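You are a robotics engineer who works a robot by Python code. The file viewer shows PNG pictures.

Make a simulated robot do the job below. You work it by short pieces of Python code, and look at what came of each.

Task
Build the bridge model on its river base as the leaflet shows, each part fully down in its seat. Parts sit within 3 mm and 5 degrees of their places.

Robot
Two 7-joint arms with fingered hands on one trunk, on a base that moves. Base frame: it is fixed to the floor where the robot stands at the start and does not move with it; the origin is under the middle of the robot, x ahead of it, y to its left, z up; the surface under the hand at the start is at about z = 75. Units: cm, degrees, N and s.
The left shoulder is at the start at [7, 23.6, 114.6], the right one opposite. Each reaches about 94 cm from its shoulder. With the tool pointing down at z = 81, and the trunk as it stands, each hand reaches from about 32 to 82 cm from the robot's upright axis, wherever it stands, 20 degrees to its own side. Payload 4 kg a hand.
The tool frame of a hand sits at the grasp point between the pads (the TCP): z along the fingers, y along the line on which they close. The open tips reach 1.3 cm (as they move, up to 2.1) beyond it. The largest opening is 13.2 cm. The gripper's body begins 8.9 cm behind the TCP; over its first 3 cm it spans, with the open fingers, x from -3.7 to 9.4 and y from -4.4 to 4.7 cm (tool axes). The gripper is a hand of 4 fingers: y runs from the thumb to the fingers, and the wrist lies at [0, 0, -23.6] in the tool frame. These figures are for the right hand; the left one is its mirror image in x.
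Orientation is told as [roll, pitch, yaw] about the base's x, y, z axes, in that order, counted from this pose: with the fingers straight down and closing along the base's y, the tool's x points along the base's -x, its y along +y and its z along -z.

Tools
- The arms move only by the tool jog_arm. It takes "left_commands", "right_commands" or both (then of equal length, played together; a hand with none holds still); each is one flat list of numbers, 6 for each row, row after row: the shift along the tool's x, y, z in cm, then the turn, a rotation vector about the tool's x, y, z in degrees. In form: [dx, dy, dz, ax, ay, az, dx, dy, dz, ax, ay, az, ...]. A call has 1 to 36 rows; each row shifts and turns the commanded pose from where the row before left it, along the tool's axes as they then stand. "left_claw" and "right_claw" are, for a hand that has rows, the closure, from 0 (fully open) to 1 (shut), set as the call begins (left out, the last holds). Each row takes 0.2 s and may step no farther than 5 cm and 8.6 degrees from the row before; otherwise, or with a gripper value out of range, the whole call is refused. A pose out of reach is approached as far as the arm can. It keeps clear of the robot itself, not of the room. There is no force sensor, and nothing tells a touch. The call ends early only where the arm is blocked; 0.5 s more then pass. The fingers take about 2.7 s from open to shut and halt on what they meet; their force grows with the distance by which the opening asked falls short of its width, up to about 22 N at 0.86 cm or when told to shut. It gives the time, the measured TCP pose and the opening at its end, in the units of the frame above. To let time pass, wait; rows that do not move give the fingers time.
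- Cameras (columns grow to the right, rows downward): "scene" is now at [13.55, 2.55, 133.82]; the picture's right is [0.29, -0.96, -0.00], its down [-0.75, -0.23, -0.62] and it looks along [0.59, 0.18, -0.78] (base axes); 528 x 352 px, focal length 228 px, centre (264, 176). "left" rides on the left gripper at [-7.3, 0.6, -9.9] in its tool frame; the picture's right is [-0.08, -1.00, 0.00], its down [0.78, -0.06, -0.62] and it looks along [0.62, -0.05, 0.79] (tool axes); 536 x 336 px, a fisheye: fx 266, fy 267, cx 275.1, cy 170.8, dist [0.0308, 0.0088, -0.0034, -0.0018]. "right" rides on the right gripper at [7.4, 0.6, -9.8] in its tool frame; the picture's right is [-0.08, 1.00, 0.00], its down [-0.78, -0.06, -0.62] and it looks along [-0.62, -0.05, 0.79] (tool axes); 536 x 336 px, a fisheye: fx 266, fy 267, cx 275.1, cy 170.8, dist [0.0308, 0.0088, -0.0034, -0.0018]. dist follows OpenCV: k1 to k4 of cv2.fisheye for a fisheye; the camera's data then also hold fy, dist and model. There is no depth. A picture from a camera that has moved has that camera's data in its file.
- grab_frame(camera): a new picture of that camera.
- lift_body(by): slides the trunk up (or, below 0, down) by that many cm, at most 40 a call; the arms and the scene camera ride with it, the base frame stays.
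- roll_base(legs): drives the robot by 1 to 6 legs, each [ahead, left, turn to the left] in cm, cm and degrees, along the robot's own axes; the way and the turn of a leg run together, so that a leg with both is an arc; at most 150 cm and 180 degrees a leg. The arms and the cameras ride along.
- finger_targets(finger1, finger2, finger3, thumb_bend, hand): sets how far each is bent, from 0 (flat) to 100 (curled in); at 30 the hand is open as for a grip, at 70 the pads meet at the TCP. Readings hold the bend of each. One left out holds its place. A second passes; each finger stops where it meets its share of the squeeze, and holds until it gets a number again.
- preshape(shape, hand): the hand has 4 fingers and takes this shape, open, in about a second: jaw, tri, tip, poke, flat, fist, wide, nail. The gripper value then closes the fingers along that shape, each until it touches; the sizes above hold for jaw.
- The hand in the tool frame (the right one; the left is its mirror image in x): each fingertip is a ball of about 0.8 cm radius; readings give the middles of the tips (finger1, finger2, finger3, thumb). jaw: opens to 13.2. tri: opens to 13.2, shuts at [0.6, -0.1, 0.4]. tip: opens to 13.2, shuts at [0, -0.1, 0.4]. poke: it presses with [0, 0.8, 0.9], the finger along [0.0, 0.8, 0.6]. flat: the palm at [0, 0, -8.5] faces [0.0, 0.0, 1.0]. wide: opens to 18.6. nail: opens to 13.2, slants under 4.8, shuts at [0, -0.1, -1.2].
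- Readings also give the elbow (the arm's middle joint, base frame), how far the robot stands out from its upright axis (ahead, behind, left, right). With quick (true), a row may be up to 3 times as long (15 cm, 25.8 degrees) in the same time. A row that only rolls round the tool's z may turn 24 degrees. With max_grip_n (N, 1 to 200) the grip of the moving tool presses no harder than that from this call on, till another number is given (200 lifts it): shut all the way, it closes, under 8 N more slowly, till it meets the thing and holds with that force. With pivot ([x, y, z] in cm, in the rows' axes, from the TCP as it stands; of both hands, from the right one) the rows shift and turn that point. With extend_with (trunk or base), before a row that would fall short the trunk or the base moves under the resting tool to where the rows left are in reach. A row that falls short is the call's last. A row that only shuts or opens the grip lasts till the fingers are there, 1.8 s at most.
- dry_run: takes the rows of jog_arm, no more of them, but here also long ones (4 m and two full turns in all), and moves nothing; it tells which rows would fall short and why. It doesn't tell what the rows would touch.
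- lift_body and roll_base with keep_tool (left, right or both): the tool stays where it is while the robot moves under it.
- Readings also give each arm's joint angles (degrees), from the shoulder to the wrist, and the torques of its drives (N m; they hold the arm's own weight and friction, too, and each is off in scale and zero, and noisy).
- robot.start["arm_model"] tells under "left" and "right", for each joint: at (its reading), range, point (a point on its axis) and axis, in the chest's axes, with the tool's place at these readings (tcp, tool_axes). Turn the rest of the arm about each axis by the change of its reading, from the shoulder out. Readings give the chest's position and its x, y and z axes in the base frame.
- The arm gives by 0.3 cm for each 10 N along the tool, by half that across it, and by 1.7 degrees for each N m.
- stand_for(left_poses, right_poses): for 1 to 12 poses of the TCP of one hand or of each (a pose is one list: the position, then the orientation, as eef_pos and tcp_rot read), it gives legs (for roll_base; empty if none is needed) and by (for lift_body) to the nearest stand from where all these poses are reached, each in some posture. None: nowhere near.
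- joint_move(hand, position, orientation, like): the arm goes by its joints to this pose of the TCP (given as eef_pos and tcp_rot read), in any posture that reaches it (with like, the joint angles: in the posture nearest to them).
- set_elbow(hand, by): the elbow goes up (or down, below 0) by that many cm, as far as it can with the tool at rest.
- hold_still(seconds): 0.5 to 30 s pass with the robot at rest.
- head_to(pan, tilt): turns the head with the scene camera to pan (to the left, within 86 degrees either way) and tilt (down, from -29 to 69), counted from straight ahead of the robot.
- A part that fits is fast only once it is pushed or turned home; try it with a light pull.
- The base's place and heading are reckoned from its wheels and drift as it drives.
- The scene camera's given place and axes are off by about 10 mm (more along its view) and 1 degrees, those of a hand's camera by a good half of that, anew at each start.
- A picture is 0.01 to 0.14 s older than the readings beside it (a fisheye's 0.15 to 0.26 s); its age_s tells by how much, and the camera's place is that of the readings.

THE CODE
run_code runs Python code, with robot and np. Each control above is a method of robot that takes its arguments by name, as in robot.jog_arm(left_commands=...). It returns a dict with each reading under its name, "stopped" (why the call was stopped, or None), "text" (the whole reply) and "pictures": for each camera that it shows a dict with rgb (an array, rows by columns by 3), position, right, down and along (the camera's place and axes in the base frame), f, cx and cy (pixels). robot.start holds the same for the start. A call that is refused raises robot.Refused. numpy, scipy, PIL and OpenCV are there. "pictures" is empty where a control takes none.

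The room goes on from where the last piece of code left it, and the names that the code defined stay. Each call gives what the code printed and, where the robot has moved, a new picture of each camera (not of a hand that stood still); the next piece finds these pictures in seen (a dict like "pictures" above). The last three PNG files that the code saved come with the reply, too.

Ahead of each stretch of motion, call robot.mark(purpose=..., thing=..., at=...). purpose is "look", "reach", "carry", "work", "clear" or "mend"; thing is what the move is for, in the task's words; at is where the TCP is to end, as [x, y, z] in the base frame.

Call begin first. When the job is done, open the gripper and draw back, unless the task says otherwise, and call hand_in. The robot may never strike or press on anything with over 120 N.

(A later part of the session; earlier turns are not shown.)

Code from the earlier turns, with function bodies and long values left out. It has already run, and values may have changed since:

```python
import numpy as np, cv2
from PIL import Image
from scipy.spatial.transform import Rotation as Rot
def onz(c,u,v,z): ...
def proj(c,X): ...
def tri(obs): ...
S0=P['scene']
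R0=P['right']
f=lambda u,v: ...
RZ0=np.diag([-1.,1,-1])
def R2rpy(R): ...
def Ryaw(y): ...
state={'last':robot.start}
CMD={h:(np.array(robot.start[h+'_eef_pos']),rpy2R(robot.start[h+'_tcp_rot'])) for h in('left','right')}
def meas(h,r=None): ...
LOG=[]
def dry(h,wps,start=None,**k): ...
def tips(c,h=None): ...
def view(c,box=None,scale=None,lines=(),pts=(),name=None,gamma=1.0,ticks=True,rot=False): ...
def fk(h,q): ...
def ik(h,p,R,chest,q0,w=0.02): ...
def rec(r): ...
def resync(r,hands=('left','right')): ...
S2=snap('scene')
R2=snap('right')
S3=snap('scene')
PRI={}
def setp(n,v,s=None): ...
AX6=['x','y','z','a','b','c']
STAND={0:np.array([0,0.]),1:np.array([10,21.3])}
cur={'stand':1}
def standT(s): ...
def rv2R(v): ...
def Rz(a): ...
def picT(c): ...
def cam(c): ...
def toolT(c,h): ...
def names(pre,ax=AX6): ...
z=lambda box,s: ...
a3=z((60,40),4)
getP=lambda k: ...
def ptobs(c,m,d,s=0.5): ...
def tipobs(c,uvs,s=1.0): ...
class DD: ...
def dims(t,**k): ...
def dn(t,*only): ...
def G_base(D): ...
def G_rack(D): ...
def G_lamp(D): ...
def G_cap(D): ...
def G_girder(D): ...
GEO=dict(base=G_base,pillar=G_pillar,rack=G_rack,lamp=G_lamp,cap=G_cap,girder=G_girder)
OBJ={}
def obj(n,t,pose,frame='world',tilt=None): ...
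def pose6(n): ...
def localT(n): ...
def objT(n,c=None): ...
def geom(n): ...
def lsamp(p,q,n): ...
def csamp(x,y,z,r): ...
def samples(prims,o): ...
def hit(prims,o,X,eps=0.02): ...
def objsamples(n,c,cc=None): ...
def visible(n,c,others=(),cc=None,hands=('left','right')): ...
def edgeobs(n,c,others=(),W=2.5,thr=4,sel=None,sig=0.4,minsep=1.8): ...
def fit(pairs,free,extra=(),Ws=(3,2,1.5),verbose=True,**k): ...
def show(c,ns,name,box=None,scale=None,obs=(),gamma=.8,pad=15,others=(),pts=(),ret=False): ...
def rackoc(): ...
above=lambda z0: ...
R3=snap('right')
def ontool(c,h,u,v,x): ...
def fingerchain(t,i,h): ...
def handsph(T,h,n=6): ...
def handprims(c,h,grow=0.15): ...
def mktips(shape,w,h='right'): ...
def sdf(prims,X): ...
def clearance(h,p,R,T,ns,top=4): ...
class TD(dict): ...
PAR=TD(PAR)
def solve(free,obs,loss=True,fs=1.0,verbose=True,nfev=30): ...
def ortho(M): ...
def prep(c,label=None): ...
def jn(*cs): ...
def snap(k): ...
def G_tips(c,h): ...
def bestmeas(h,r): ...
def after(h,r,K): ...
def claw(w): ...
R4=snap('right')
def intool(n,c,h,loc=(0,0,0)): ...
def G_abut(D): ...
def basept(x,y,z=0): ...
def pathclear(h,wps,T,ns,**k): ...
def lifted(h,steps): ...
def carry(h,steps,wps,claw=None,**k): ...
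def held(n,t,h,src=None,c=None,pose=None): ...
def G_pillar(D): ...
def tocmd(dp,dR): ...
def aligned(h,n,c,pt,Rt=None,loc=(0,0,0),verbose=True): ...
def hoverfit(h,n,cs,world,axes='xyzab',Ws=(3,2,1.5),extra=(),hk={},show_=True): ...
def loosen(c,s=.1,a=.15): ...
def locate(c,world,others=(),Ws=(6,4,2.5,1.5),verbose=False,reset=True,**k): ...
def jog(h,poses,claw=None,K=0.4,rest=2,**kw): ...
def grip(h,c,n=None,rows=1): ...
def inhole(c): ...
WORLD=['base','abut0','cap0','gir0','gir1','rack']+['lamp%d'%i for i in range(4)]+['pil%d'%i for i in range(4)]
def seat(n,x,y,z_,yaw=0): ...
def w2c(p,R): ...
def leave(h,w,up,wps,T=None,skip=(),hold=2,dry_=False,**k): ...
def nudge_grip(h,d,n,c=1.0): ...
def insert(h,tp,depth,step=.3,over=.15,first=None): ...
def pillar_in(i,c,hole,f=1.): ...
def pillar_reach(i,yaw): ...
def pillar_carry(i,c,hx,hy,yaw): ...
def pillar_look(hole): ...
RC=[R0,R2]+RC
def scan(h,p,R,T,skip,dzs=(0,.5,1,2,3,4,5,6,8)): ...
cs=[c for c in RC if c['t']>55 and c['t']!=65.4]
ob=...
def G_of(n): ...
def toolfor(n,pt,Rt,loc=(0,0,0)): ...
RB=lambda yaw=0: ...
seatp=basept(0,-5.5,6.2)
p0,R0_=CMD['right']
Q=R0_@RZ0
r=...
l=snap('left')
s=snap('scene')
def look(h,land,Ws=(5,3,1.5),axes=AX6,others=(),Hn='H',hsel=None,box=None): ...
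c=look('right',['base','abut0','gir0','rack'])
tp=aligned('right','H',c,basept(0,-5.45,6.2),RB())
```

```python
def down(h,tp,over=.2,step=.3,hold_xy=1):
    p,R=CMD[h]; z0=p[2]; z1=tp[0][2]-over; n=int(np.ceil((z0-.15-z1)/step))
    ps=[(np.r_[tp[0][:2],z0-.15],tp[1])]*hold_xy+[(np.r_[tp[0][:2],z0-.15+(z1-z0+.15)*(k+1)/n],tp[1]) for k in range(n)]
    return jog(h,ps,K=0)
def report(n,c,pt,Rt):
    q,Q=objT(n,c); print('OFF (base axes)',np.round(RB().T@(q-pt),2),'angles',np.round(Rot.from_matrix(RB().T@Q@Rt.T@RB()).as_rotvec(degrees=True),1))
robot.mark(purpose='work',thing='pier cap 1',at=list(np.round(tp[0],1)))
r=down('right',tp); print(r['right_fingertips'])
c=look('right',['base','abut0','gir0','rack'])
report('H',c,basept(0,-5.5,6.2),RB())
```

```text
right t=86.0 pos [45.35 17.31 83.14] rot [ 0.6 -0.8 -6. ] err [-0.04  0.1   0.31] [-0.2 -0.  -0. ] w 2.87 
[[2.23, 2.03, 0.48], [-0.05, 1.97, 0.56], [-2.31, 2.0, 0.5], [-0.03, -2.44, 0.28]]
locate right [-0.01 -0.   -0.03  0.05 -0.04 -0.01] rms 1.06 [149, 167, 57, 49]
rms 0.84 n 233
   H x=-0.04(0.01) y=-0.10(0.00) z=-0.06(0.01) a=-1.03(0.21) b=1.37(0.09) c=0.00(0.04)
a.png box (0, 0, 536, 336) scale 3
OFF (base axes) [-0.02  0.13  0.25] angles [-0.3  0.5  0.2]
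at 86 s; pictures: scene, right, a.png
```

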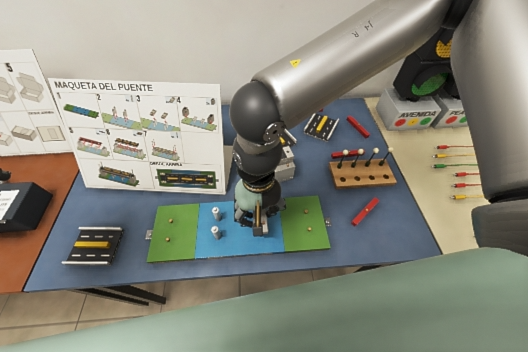

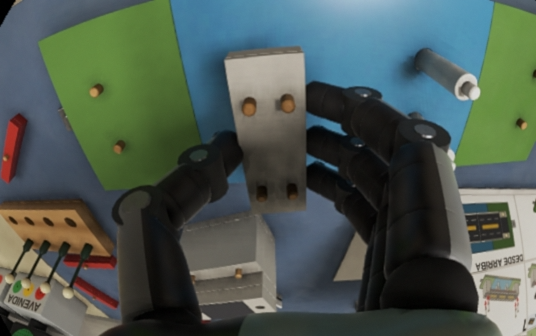

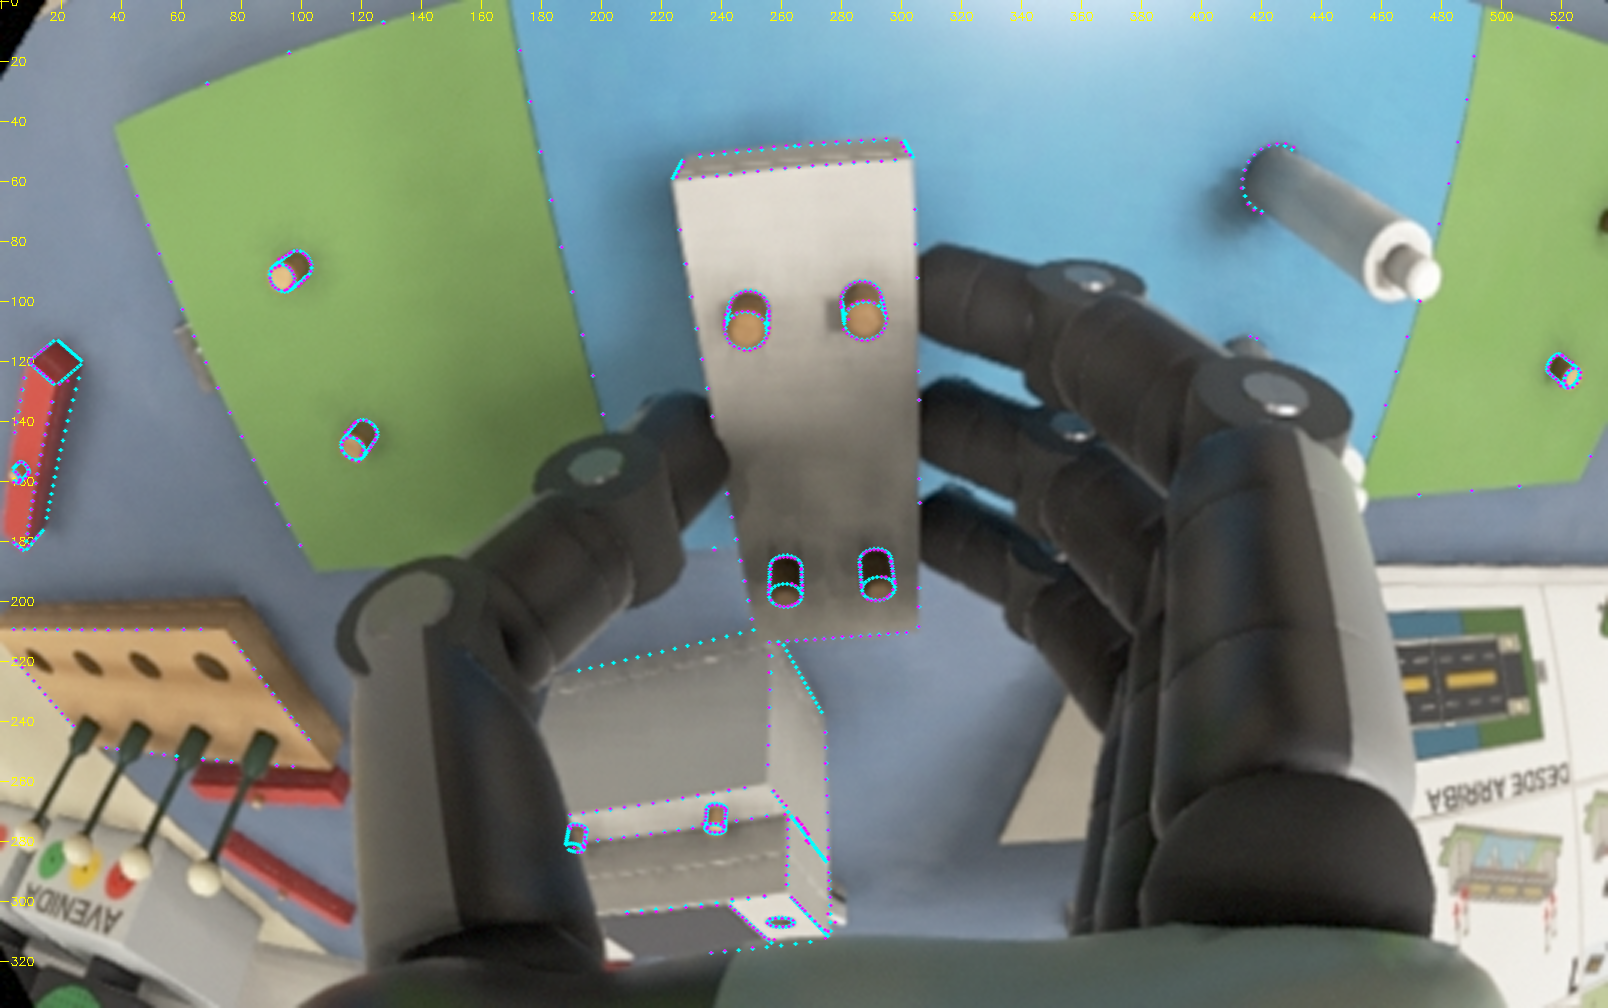

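```python
l=snap('left'); locate(l,['base'],['H']+WORLD,Ws=(2,1.5))
view(l,(245,240,315,300),14,name='b.png',gamma=.7)
cs=[x for x in LOG if x['name']=='right' and 'jit' in x and x['t'] in(79.6,)]
keep=PAR['D_cap.H']
ob=fit([('cap0',x,WORLD) for x in cs+[R4,R3]+[y for y in RC if y['t'] in(36.9,42.1)]],dn('cap','H'),Ws=(2,1.5)); 
ob=fit([('H',c,WORLD)],dn('cap','H'),Ws=(2,1.5))
PAR['D_cap.H']=keep
show(c,['H','pil1'],'a.png',box=(215,30,315,80),obs=ob,others=WORLD)
print(state['last']['right_joint torques'],LOG[-12]['state']['right_joint torques'])
```

```text
locate left [-0.08  0.   -0.04  0.09  0.02  0.02] rms 0.81 [132]
b.png box (245, 240, 315, 300) scale 14
rms 0.86 n 870
   D_cap H=1.37(0.01)
rms 0.78 n 234
   D_cap H=1.31(0.02)
a.png box (215, 30, 315, 80) scale 10
[16.95, 0.59, 5.42, 0.77, -0.3, 0.28, 0.23] [17.22, 2.97, 7.27, -0.58, -0.39, -0.01, 0.3]
at 86 s; pictures: b.png, a.png
```

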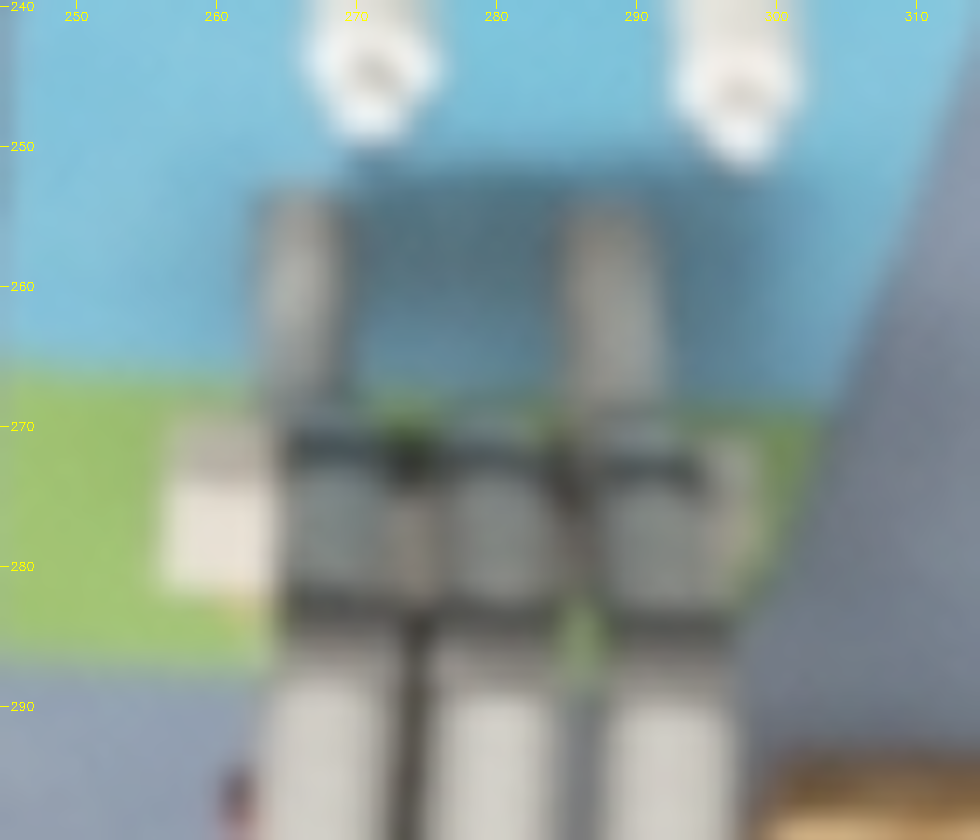

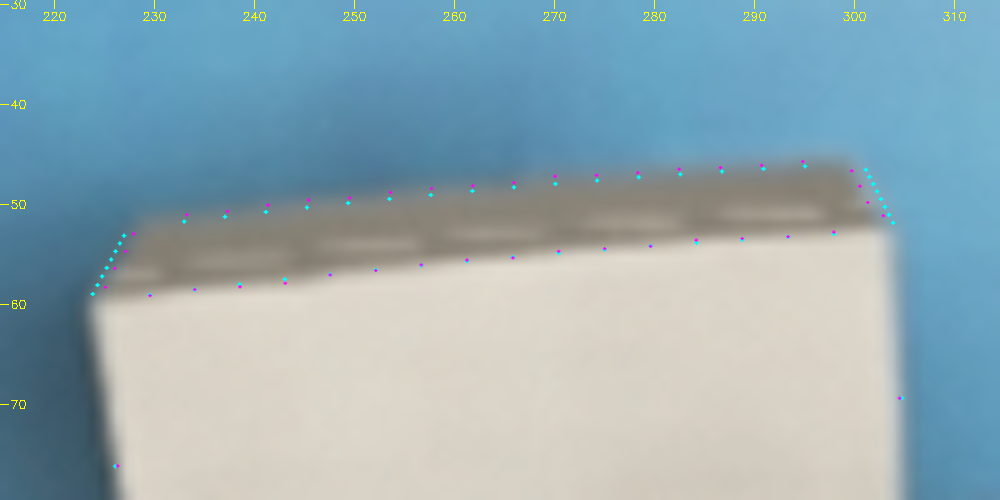

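```python
PAR['D_cap.H']=1.4;PAR['D_girder.H']=1.6;PAR['D_abut.H']=9.12;PAR['D_base.H']=1.8;PAR['D_rack.H']=1.85; ZT=74.82
for k in('D_cap.H','D_girder.H','D_abut.H'): PRI[k]=(PAR[k],.1)
OBJ['capR']=('cap','world'); seat('capR',0,-5.5,6.4); WORLD.append('capR')
a=view(cam(R2),(470,165,536,255),10,gamma=.7); b=view(cam(R3),(485,195,536,285),10,gamma=.7); d=view(cam(S0),(235,100,275,135),12,gamma=.7)
H=max(x.shape[0] for x in(a,b,d)); pad=lambda x:np.pad(x,((0,H-x.shape[0]),(0,10),(0,0)))
Image.fromarray(np.hstack([pad(a),pad(b),pad(d)])).save('a.png')
print('wall foot',[np.round(onz(cam(R2),u,v,ZT),1) for u,v in((197,230),(300,232),(380,230))],[np.round(onz(cam(S3),*a3(u,v),ZT),1) for u,v in((650,261),(900,245),(1180,234))])
```

```text
wall foot [array([ 92. , -33.9,  74.8]), array([ 94.1, -10.8,  74.8]), array([96. ,  8.1, 74.8])] [array([97.7, 23. , 74.8]), array([95.5, -1.8, 74.8]), array([ 92. , -30. ,  74.8])]
at 86 s; pictures: a.png
```

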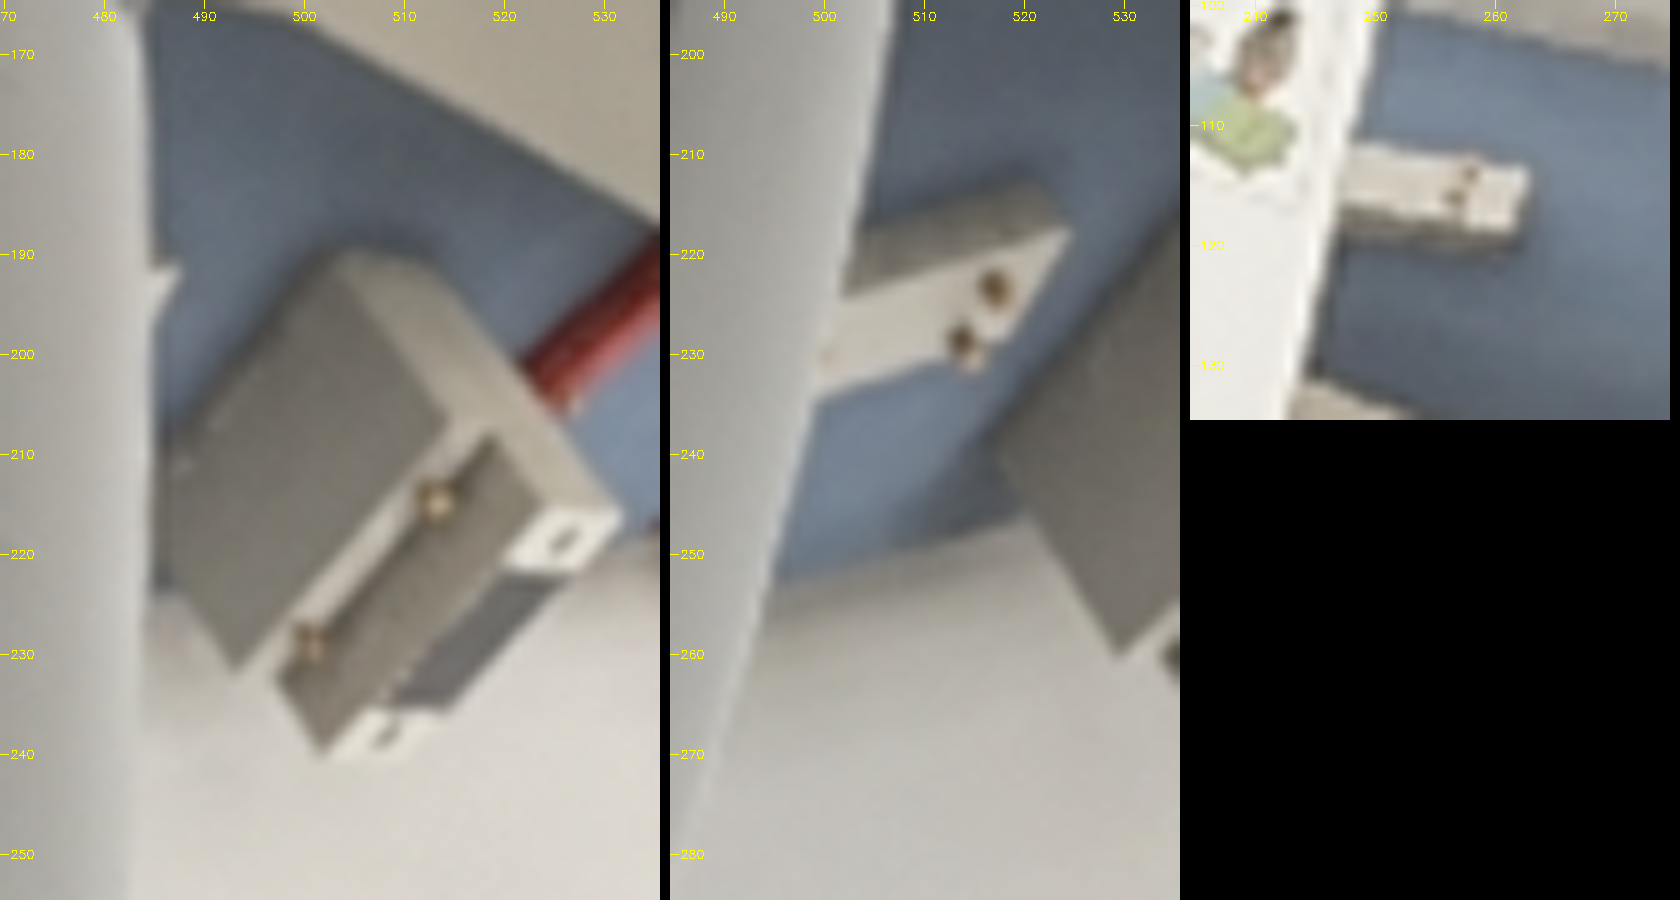

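```python
zt=ZT+9.12
A=onz(cam(R2),526,218.5,zt);B=onz(cam(R2),508.3,238,zt); print(A,B,np.linalg.norm(A-B))
yaw=np.degrees(np.arctan2(*(A-B)[1::-1])); obj('abut1','abut',[*((A+B)/2+Rz(yaw)@[0,.9,0]),0,0,yaw])
ob=fit([('abut1',c_) for c_ in(R0,R2,R3)],names('abut1','xyc'),Ws=(4,3,1.5))
zc=ZT+1.4
print([np.round(x,1) for x in(onz(cam(S0),262.5,113.7,zc),onz(cam(S0),261.5,118.6,zc),onz(cam(R3),524.5,218,zc),onz(cam(R3),502,224.3,zc),onz(cam(R3),500,234.5,zc),onz(cam(R2),487.5,191.5,zc))])
print('girder',[np.round(onz(cam(R2),u,v,ZT+1.6),1) for u,v in((525,204),(535,193))])
show(R2,['abut1'],'a.png',obs=ob)
# leaflet corners
print(tri([(cam(S3),*a3(636,177)),(cam(S0),*f(782,310)),(cam(S2),329,111)]))
print(tri([(cam(S3),48,79),(cam(S0),153.5,48),(cam(S2),194.5,69)]))
print(onz(cam(S3),*a3(661,616),ZT+.3),onz(cam(S3),*a3(103,588),ZT+.3),onz(cam(S3),*a3(697,423),ZT+.3))
```

```text
[88.53104414 43.8347662  83.94      ] [95.31546516 41.96472348 83.94      ] 7.037430518513305
rms 0.94 n 221
   abut1 x=91.66(0.02) y=41.93(0.02) c=165.26(0.27)
[array([88.8, 25.1, 76.2]), array([85.6, 24.6, 76.2]), array([85.7, 33.9, 76.2]), array([85.5, 27.5, 76.2]), array([89. , 28.8, 76.2]), array([85.5, 33.9, 76.2])]
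girder [array([92.5, 53.1, 76.4]), array([88.6, 54.9, 76.4])]
a.png box (483, 173, 536, 255) scale 10
(array([ 71.16982599,  21.73918394, 101.38382433]), [array([ 0.22, -0.06]), array([-0.11,  0.21]), array([-0.07, -0.24])])
(array([86.41841834, 65.85764822, 98.31086779]), [array([ 0.48, -0.1 ]), array([-0.09,  0.04]), array([-0.24, -0.05])])
[57.07298963 25.36423732 75.12      ] [67.1878143  66.38227977 75.12      ] [75.38859671 20.716081   75.12      ]
at 86 s; pictures: a.png
```

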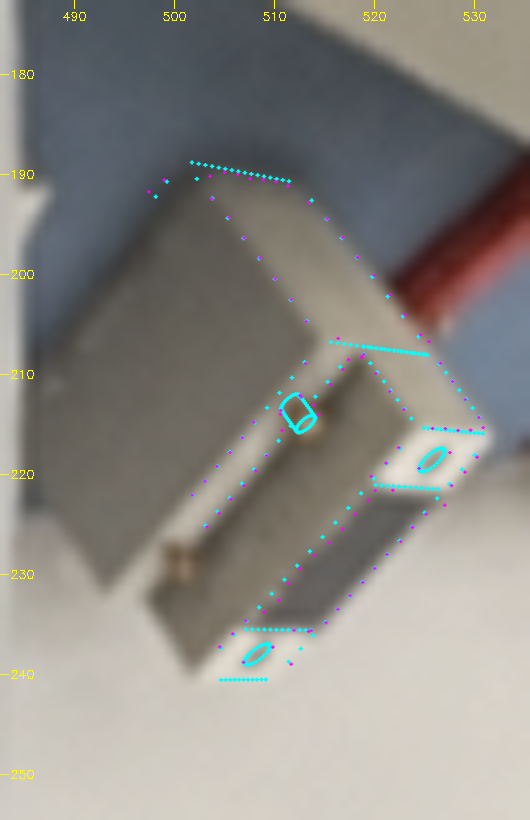

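```python
obj('cap1','cap',[87.2,29.3,ZT+1.4,0,0,89]); ob=fit([('cap1',R3,[],dict(sel=lambda k,x:proj(cam(R3),x)[0,0]>504)),('cap1',S0,[],dict(sel=lambda k,x:proj(cam(S0),x)[0,0]>249))],names('cap1','xyc'),Ws=(3,2,1.5))
obj('gir5','girder',[88,55,ZT+1.6,0,0,65])
GEO['leaf']=lambda D:[('box',(-.3,-21.2,0),(.4,21.2,30.3))]; GEO['foot']=lambda D:[('box',(0,-21.2,0),(19,21.2,.5))]; GEO['wall']=lambda D:[('box',(0,-150,-50),(20,150,100))]
obj('leaf','leaf',[62.1,45.9,ZT+.2,0,0,-13.9]); v=Rz(-13.9)@[0,29,0]; PAR['leaf.a'],PAR['leaf.b']=v[0],v[1]
obj('foot','foot',[62.1,45.9,ZT,0,0,-13.9]); obj('wall','wall',[97.5,23,ZT,0,0,-6.2])
GEO['tl']=lambda D:[('box',(0,-60,0),(22,0,10)),('box',(-3,-60,10),(22,0,60))]; X=onz(cam(S3),*a3(1312,360),ZT); print('traffic light corner',X); obj('tl','tl',[X[0],X[1]+.5,ZT,0,0,-6.2])
for n in('cap1','abut1','gir5','leaf','foot','wall','tl'): WORLD.append(n)
show(S3,['leaf','foot','tl'],'a.png',box=(0,0,528,352),scale=3)
for x in LOG:
    if x['name']=='right' and 'jit' in x: print(x['t'],x['state']['right_eef_pos'],x['state']['right_elbow'],x['state']['right_joint angles'],x['state']['chest position'][2])
def armclear(wr,el,ns=('leaf','wall')):
    s=np.linspace(0,1,25)[:,None]; X=wr+(el-wr)*s; rad=np.interp(s[:,0],[0,.1,.25,1],[5.3,5.2,4.5,5.5]); out={}
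    for n in ns:
        q,Q=objT(n); out[n]=round(float((sdf(geom(n),(X-q)@Q)-rad).min()),1)
    return out
def elbow_at(sh,wr,sw,side):
    d=wr-sh; D=np.linalg.norm(d); u=d/D; a=(34.9**2-33.4**2+D*D)/(2*D)
    if a>34.9: return None
    r=np.sqrt(34.9**2-a*a); up=np.array([0,0,1.])-u*u[2]; up/=np.linalg.norm(up); out=np.cross(up,u)*side
    return sh+u*a+r*(up*np.cos(np.radians(sw))+out*np.sin(np.radians(sw)))
for bx in(22,25,28,31):
  for tz in(0,8):
    sh=np.array([bx+6.9,21.7+23.5,114.6+tz]); s=''
    for nm,p in(('cap',[87.2,29.3,76.3]),('abut',[91.7,42.8,83.3]),('gir',[88,55,76.4])):
        wr=np.array(p)+[0,0,23.6]; s+=' %s D=%.1f'%(nm,np.linalg.norm(wr-sh))
        for sw in(0,40):
            e=elbow_at(sh,wr,sw,1); s+=' '+(str(armclear(wr,e)['leaf']) if e is not None else '--')
    print(bx,tz,s)
```

```text
rms 1.18 n 25
   cap1 x=87.01(0.06) y=29.35(0.07) c=85.42(1.22)
traffic light corner [ 72.96580117 -34.45860153  74.82      ]
a.png box (0, 0, 528, 352) scale 3
13.9 [54.3, -13.57, 101.55] [29.23, -29.29, 132.53] [151.5, 54.6, -136.5, 115.5, -84.2, 31.5, 48.6] 114.44
18.9 [54.65, -9.71, 89.05] [34.64, -28.93, 127.72] [132.9, 54.5, -133.8, 121.6, -72.1, 16.2, 65.9] 114.39
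21.1 [54.62, -9.58, 81.05] [36.6, -29.45, 122.44] [116.8, 56.6, -129.1, 119.4, -68.6, 4.5, 97.1] 114.71
22.6 [54.61, -9.55, 81.07] [36.6, -29.45, 122.44] [116.8, 56.7, -129.1, 119.4, -68.5, 4.5, 97.2] 114.71
26.6 [47.93, 16.94, 84.09] [48.96, -9.39, 126.63] [112.6, 17.2, -112.3, 125.8, -65.2, 8.5, 130.6] 114.69
27.7 [47.78, 16.73, 82.55] [49.11, -10.56, 125.36] [110.4, 18.3, -113.5, 126.0, -63.9, 5.7, 129.4] 114.69
28.2 [47.79, 16.76, 82.07] [49.33, -10.15, 124.86] [110.0, 18.0, -113.7, 125.8, -63.8, 5.2, 129.5] 114.69
28.2 [47.79, 16.76, 82.07] [49.33, -10.15, 124.86] [110.0, 18.0, -113.7, 125.8, -63.8, 5.2, 129.5] 114.69
28.7 [47.78, 16.75, 82.08] [49.33, -10.15, 124.86] [110.0, 18.0, -113.7, 125.8, -63.8, 5.3, 129.5] 114.69
30.2 [47.89, 16.76, 80.92] [49.61, -9.74, 123.97] [108.5, 17.7, -114.6, 125.2, -63.4, 3.5, 128.9] 114.7
31.3 [47.81, 16.77, 80.32] [49.64, -9.77, 123.66] [107.8, 17.5, -115.0, 124.9, -63.2, 2.9, 128.7] 114.69
36.9 [54.59, -13.98, 81.17] [34.02, -31.75, 121.51] [118.4, 62.4, -130.5, 117.0, -71.0, 4.7, 88.7] 114.65
42.1 [42.95, 17.37, 82.87] [49.31, -7.19, 126.25] [111.9, 14.0, -111.4, 133.3, -64.2, 4.9, 140.7] 114.38
43.2 [42.91, 17.35, 82.26] [49.4, -9.57, 125.17] [110.6, 17.1, -112.2, 135.1, -62.4, 0.9, 139.1] 114.38
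44.9 [42.8, 17.37, 80.97] [49.67, -9.29, 124.08] [108.7, 16.5, -113.5, 134.5, -62.1, -1.4, 138.5] 114.38
50.7 [53.73, -18.19, 81.23] [30.78, -33.29, 120.77] [122.8, 67.9, -134.8, 115.3, -72.3, 4.5, 20.3] 114.57
57.1 [49.02, 27.74, 82.82] [50.02, 1.34, 125.4] [110.1, -0.7, -110.2, 109.0, -64.5, 12.6, 91.0] 114.47
59.0 [49.04, 27.71, 80.9] [50.42, 0.57, 123.71] [107.5, 0.4, -111.6, 109.4, -62.6, 9.4, 90.1] 114.48
65.4 [53.19, -22.67, 80.87] [27.79, -34.42, 119.23] [124.2, 73.6, -135.6, 111.2, -74.7, 4.1, 18.3] 114.6
72.1 [44.17, 28.43, 82.89] [49.08, 3.21, 127.2] [113.4, -3.7, -110.5, 116.2, -60.3, 11.6, 104.9] 114.46
74.2 [44.16, 28.19, 80.69] [49.72, 2.2, 125.74] [110.1, -2.1, -112.7, 116.4, -58.0, 8.0, 103.0] 114.47
79.6 [58.56, -2.52, 76.48] [44.0, -23.44, 120.67] [106.2, 42.2, -125.7, 110.2, -62.7, 3.0, 56.1] 114.75
80.3 [58.47, -2.58, 76.38] [44.0, -23.44, 120.67] [106.2, 42.2, -125.8, 110.2, -62.9, 2.9, 56.2] 114.74
84.3 [45.39, 17.27, 84.29] [49.15, -8.8, 126.04] [111.8, 16.3, -109.4, 129.9, -67.2, 7.7, 117.6] 114.7
84.3 [45.39, 17.27, 84.29] [49.15, -8.8, 126.04] [111.8, 16.3, -109.4, 129.9, -67.2, 7.7, 117.6] 114.7
86.0 [45.35, 17.31, 83.14] [49.4, -8.97, 125.24] [110.1, 16.5, -110.4, 130.1, -66.5, 4.5, 117.3] 114.71
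22 0  cap D=62.2 2.6 1.5 abut D=63.3 7.5 6.2 gir D=61.7 -0.4 -1.5
22 8  cap D=64.6 2.9 2.0 abut D=64.8 8.1 7.1 gir D=64.0 -0.2 -1.1
25 0  cap D=59.4 3.8 2.6 abut D=60.3 8.5 7.2 gir D=58.8 0.2 -1.0
25 8  cap D=61.9 4.3 3.3 abut D=61.9 8.9 8.1 gir D=61.3 0.5 -0.5
28 0  cap D=56.6 4.7 3.6 abut D=57.4 9.0 8.0 gir D=55.9 0.7 -0.6
28 8  cap D=59.2 5.3 4.3 abut D=59.0 9.4 8.6 gir D=58.5 1.0 -0.2
31 0  cap D=53.8 5.5 4.5 abut D=54.4 9.4 8.5 gir D=53.1 1.1 -0.3
31 8  cap D=56.6 6.0 5.2 abut D=56.1 9.7 9.1 gir D=55.8 1.4 0.2
at 86 s; pictures: a.png
```

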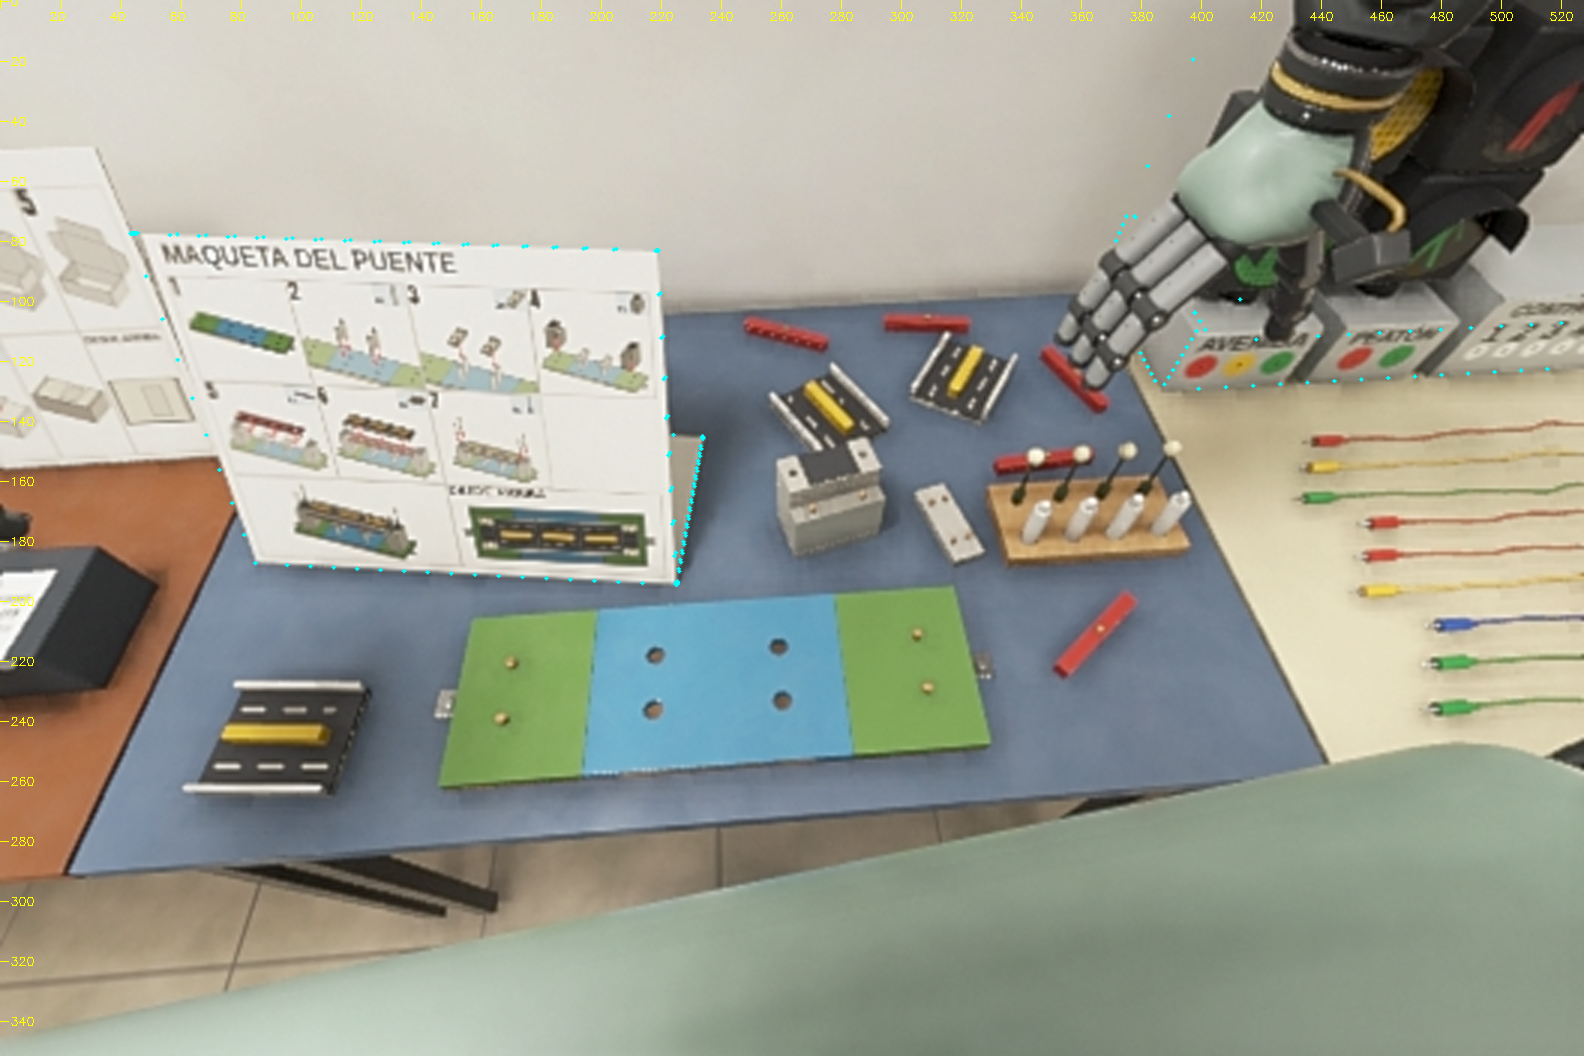

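```python
q,Q=objT('abut0'); pa=q+Q@[0,-.75,0]; p0=CMD['right'][0]
robot.mark(purpose='clear',thing='pier cap 1',at=list(np.round(pa+[0,0,9],1)))
r=leave('right',5.2,[1.2,2.3],[(np.r_[p0[:2]+[1,-1],89.5],Ryaw(5)),(pa+[0,0,9],Q@RZ0)],mktips('jaw',5.2),vmax=3,blend=1.5)
RA=snap('right'); SA=snap('scene'); LA=snap('left')
locate(LA,['base'],WORLD,Ws=(2,1.5)); locate(SA,['base','rack','gir0'],WORLD,Ws=(2,1.5)); locate(RA,['base','abut0'],WORLD)
ob=fit([('capR',x,WORLD) for x in(LA,SA,RA)],names('capR'),Ws=(2,1.5)); report('capR',LA,basept(0,-5.5,6.4),RB())
show(LA,['capR'],'a.png',obs=ob,others=WORLD); show(SA,['capR'],'b.png',obs=ob,others=WORLD)
```

```text
19 rows; clearance [('capR', (2.44, 3)), ('pil1', (3.72, 3)), ('pil0', (3.77, 3)), ('abut0', (6.39, 12)), ('pil3', (6.92, 3))]
right t=91.4 pos [61.73  9.4  93.  ] rot [ 0.1  0.2 97.8] err [-0.05 -0.    0.06] [-0.2  0.1 -0.4] w 5.13 
locate left [-0.08  0.   -0.05  0.1   0.03  0.04] rms 0.90 [151]
locate scene [ 0.01 -0.02  0.03  0.05 -0.    0.04] rms 0.69 [140, 63, 58]
locate right [ 0.13 -0.05  0.    0.18  0.14  0.02] rms 1.04 [141, 222]
rms 0.60 n 181
   capR x=45.32(0.01) y=17.05(0.01) z=83.06(0.02) a=-1.46(0.73) b=-0.47(0.36) c=-5.55(0.25)
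OFF (base axes) [-0.    0.03  0.03] angles [-1.4 -0.6  0.6]
a.png box (240, 254, 313, 300) scale 10
b.png box (236, 181, 282, 249) scale 10
at 91 s; pictures: scene, right, a.png, b.png
```

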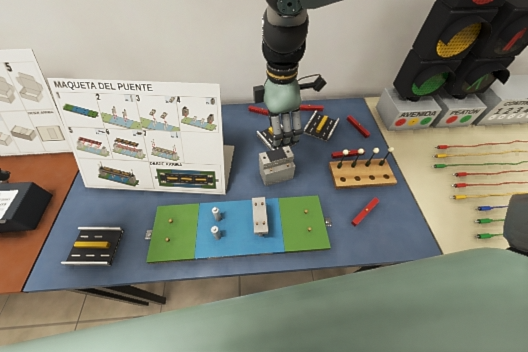

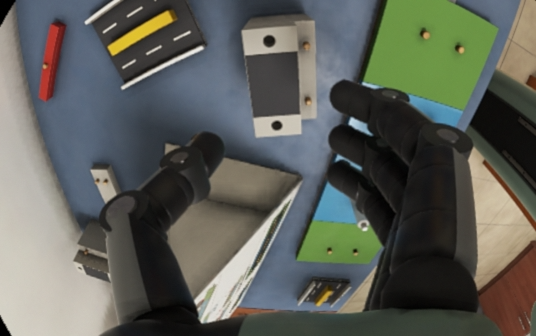

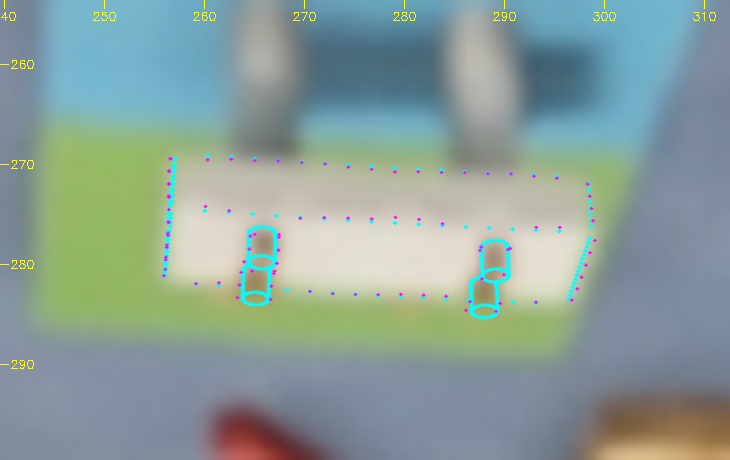

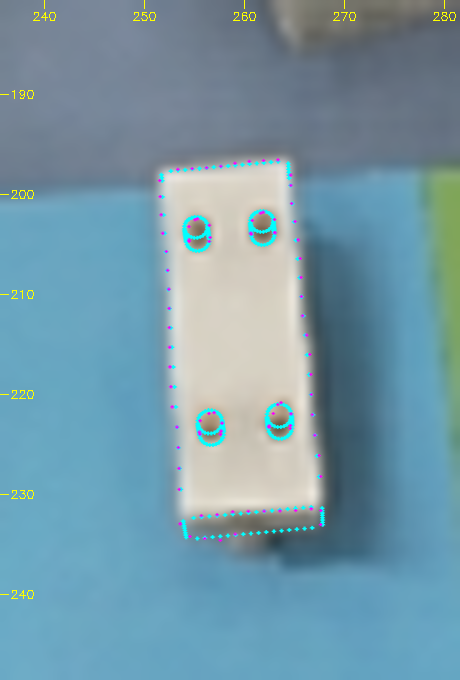

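```python
def roll(legs,**k):
    pre={h:meas(h) for h in CMD}; s0=state['last']
    r=robot.roll_base(legs=legs,**k); rec(r); print(r['stopped'],r['robot x, y, heading'],r['chest position'])
    old=cur['stand']; n=max(STAND)+1; STAND[n]=np.array(r['robot x, y, heading'][:2]); 
    for a in 'xyc': setp('st%d.%s'%(n,a),PAR['st%d.%s'%(old,a)],.5)
    cur['stand']=n
    for h in CMD: CMD[h]=bestmeas(h,r); print(h,np.round(CMD[h][0],2),np.round(R2rpy(CMD[h][1]),1))
    return r
def restand(pairs_,Ws=(5,3,1.5)):
    cs=[]
    for p in pairs_:
        if not any(p[1] is x for x in cs): cs.append(p[1])
    return fit(pairs_,names('st%d'%cur['stand'],'xyc')+jn(*cs),Ws=Ws)
robot.mark(purpose='reach',thing='pier cap 2',at=[87,29.4,76.3])
r=roll([[16,0,0]])
SB=snap('scene');LB=snap('left');RB_=snap('right')
ob=restand([(n,x,WORLD,dict(sel=above(75.3))) for n,x in(('base',SB),('base',LB),('capR',SB),('capR',LB),('rack',SB),('abut0',SB),('gir1',SB))])
show(RB_,['cap1','abut1','gir5','foot','leaf'],'a.png',box=(0,0,536,336),scale=3,gamma=.7)
```

```text
None [25.99, 21.58, -0.2] [26.35, 21.73, 114.44]
left [ 60.98  61.56 101.22] [ 0.1  0.  85. ]
right [77.64  9.37 92.96] [-0.1 -0.3 98.4]
rms 0.67 n 562
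   st2 x=0.14(0.07) y=0.05(0.06) c=0.11(0.08)
a.png box (0, 0, 536, 336) scale 3
at 94 s; pictures: scene, right, left, a.png
```

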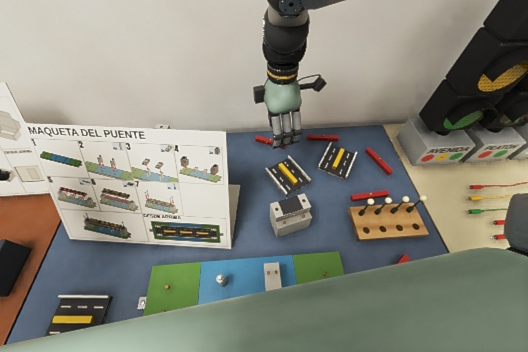

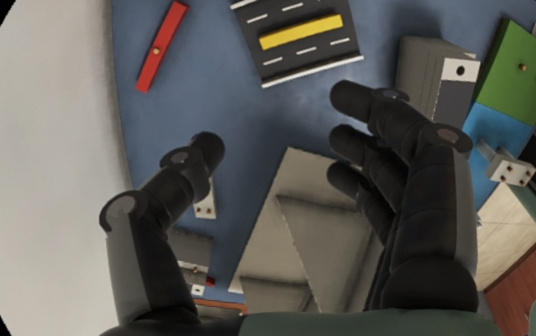

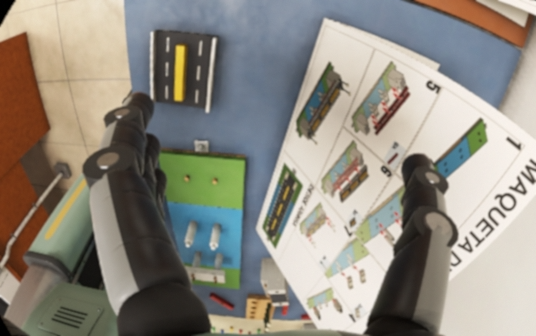

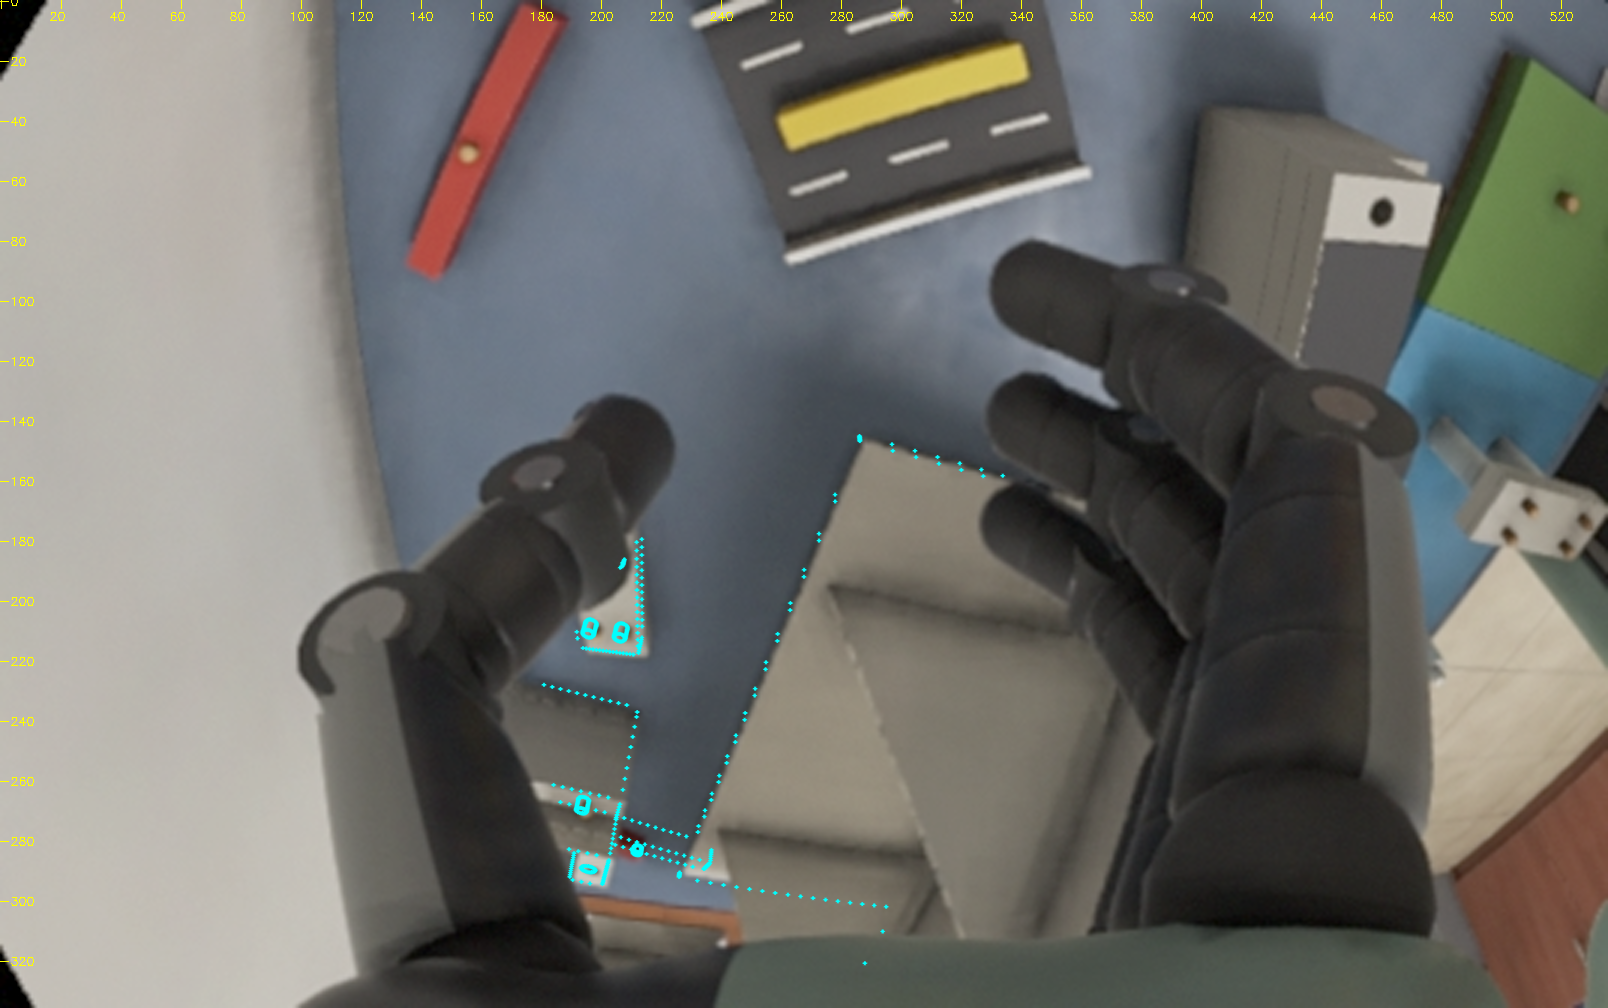

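```python
GEO['rib']=lambda D:[('box',(13,-14,0),(16.5,14,25))]; obj('rib','rib',[62.1,45.9,ZT,0,0,-13.9]); WORLD.append('rib')
obj('gir5','girder',[92.6,53,ZT+1.6,0,0,65])
wps=[w2c([67,59.5,106.5],Ryaw(85)),w2c([85,54,106.5],Ryaw(85))]
dry('left',wps+[w2c([87,29.4,100],Ryaw(86)),w2c([87,29.4,76.3],Ryaw(86))])
r=leave('left',None,[],wps,mktips('jaw',13.2,'left'),hold=1,vmax=3.5,blend=2.5)
print(r['left_elbow'],r['left_joint angles'])
LC=snap('left'); show(LC,['cap1','abut1','gir5','foot','leaf'],'a.png',box=(0,0,536,336),scale=3,gamma=.8)
```

```text
left hand would fall short: row 5, 6, 7, 8, 9, 10, 11, 12 (row 5: joint 2, 5 at its end (1 is at the shoulder); short by 6.3 cm and 0.0 degrees; another posture of the arm reaches the last pose; with extend_with the robot looks for a place from which the rows are in reach)
left fingertips at the last pose, as now bent (base frame): [[79.8, 32.2, 75.8], [79.6, 29.9, 75.8], [79.5, 27.6, 75.8], [94.6, 28.8, 75.9]]
11 rows; clearance [('leaf', (3.57, 5)), ('rib', (5.38, 10)), ('wall', (7.33, 10)), ('abut1', (22.81, 10)), ('foot', (24.59, 0))]
left t=96.1 pos [ 82.88  54.49 106.72] rot [-0.3  0.1 85.2] err [-2.04  0.65  0.22] [-0.1 -0.3  0.3] w 13.19 
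[54.12, 62.82, 136.35] [-39.6, 146.3, 44.5, 82.7, -83.9, 40.7, -60.2]
a.png box (0, 0, 536, 336) scale 3
at 96 s; pictures: scene, left, a.png
```

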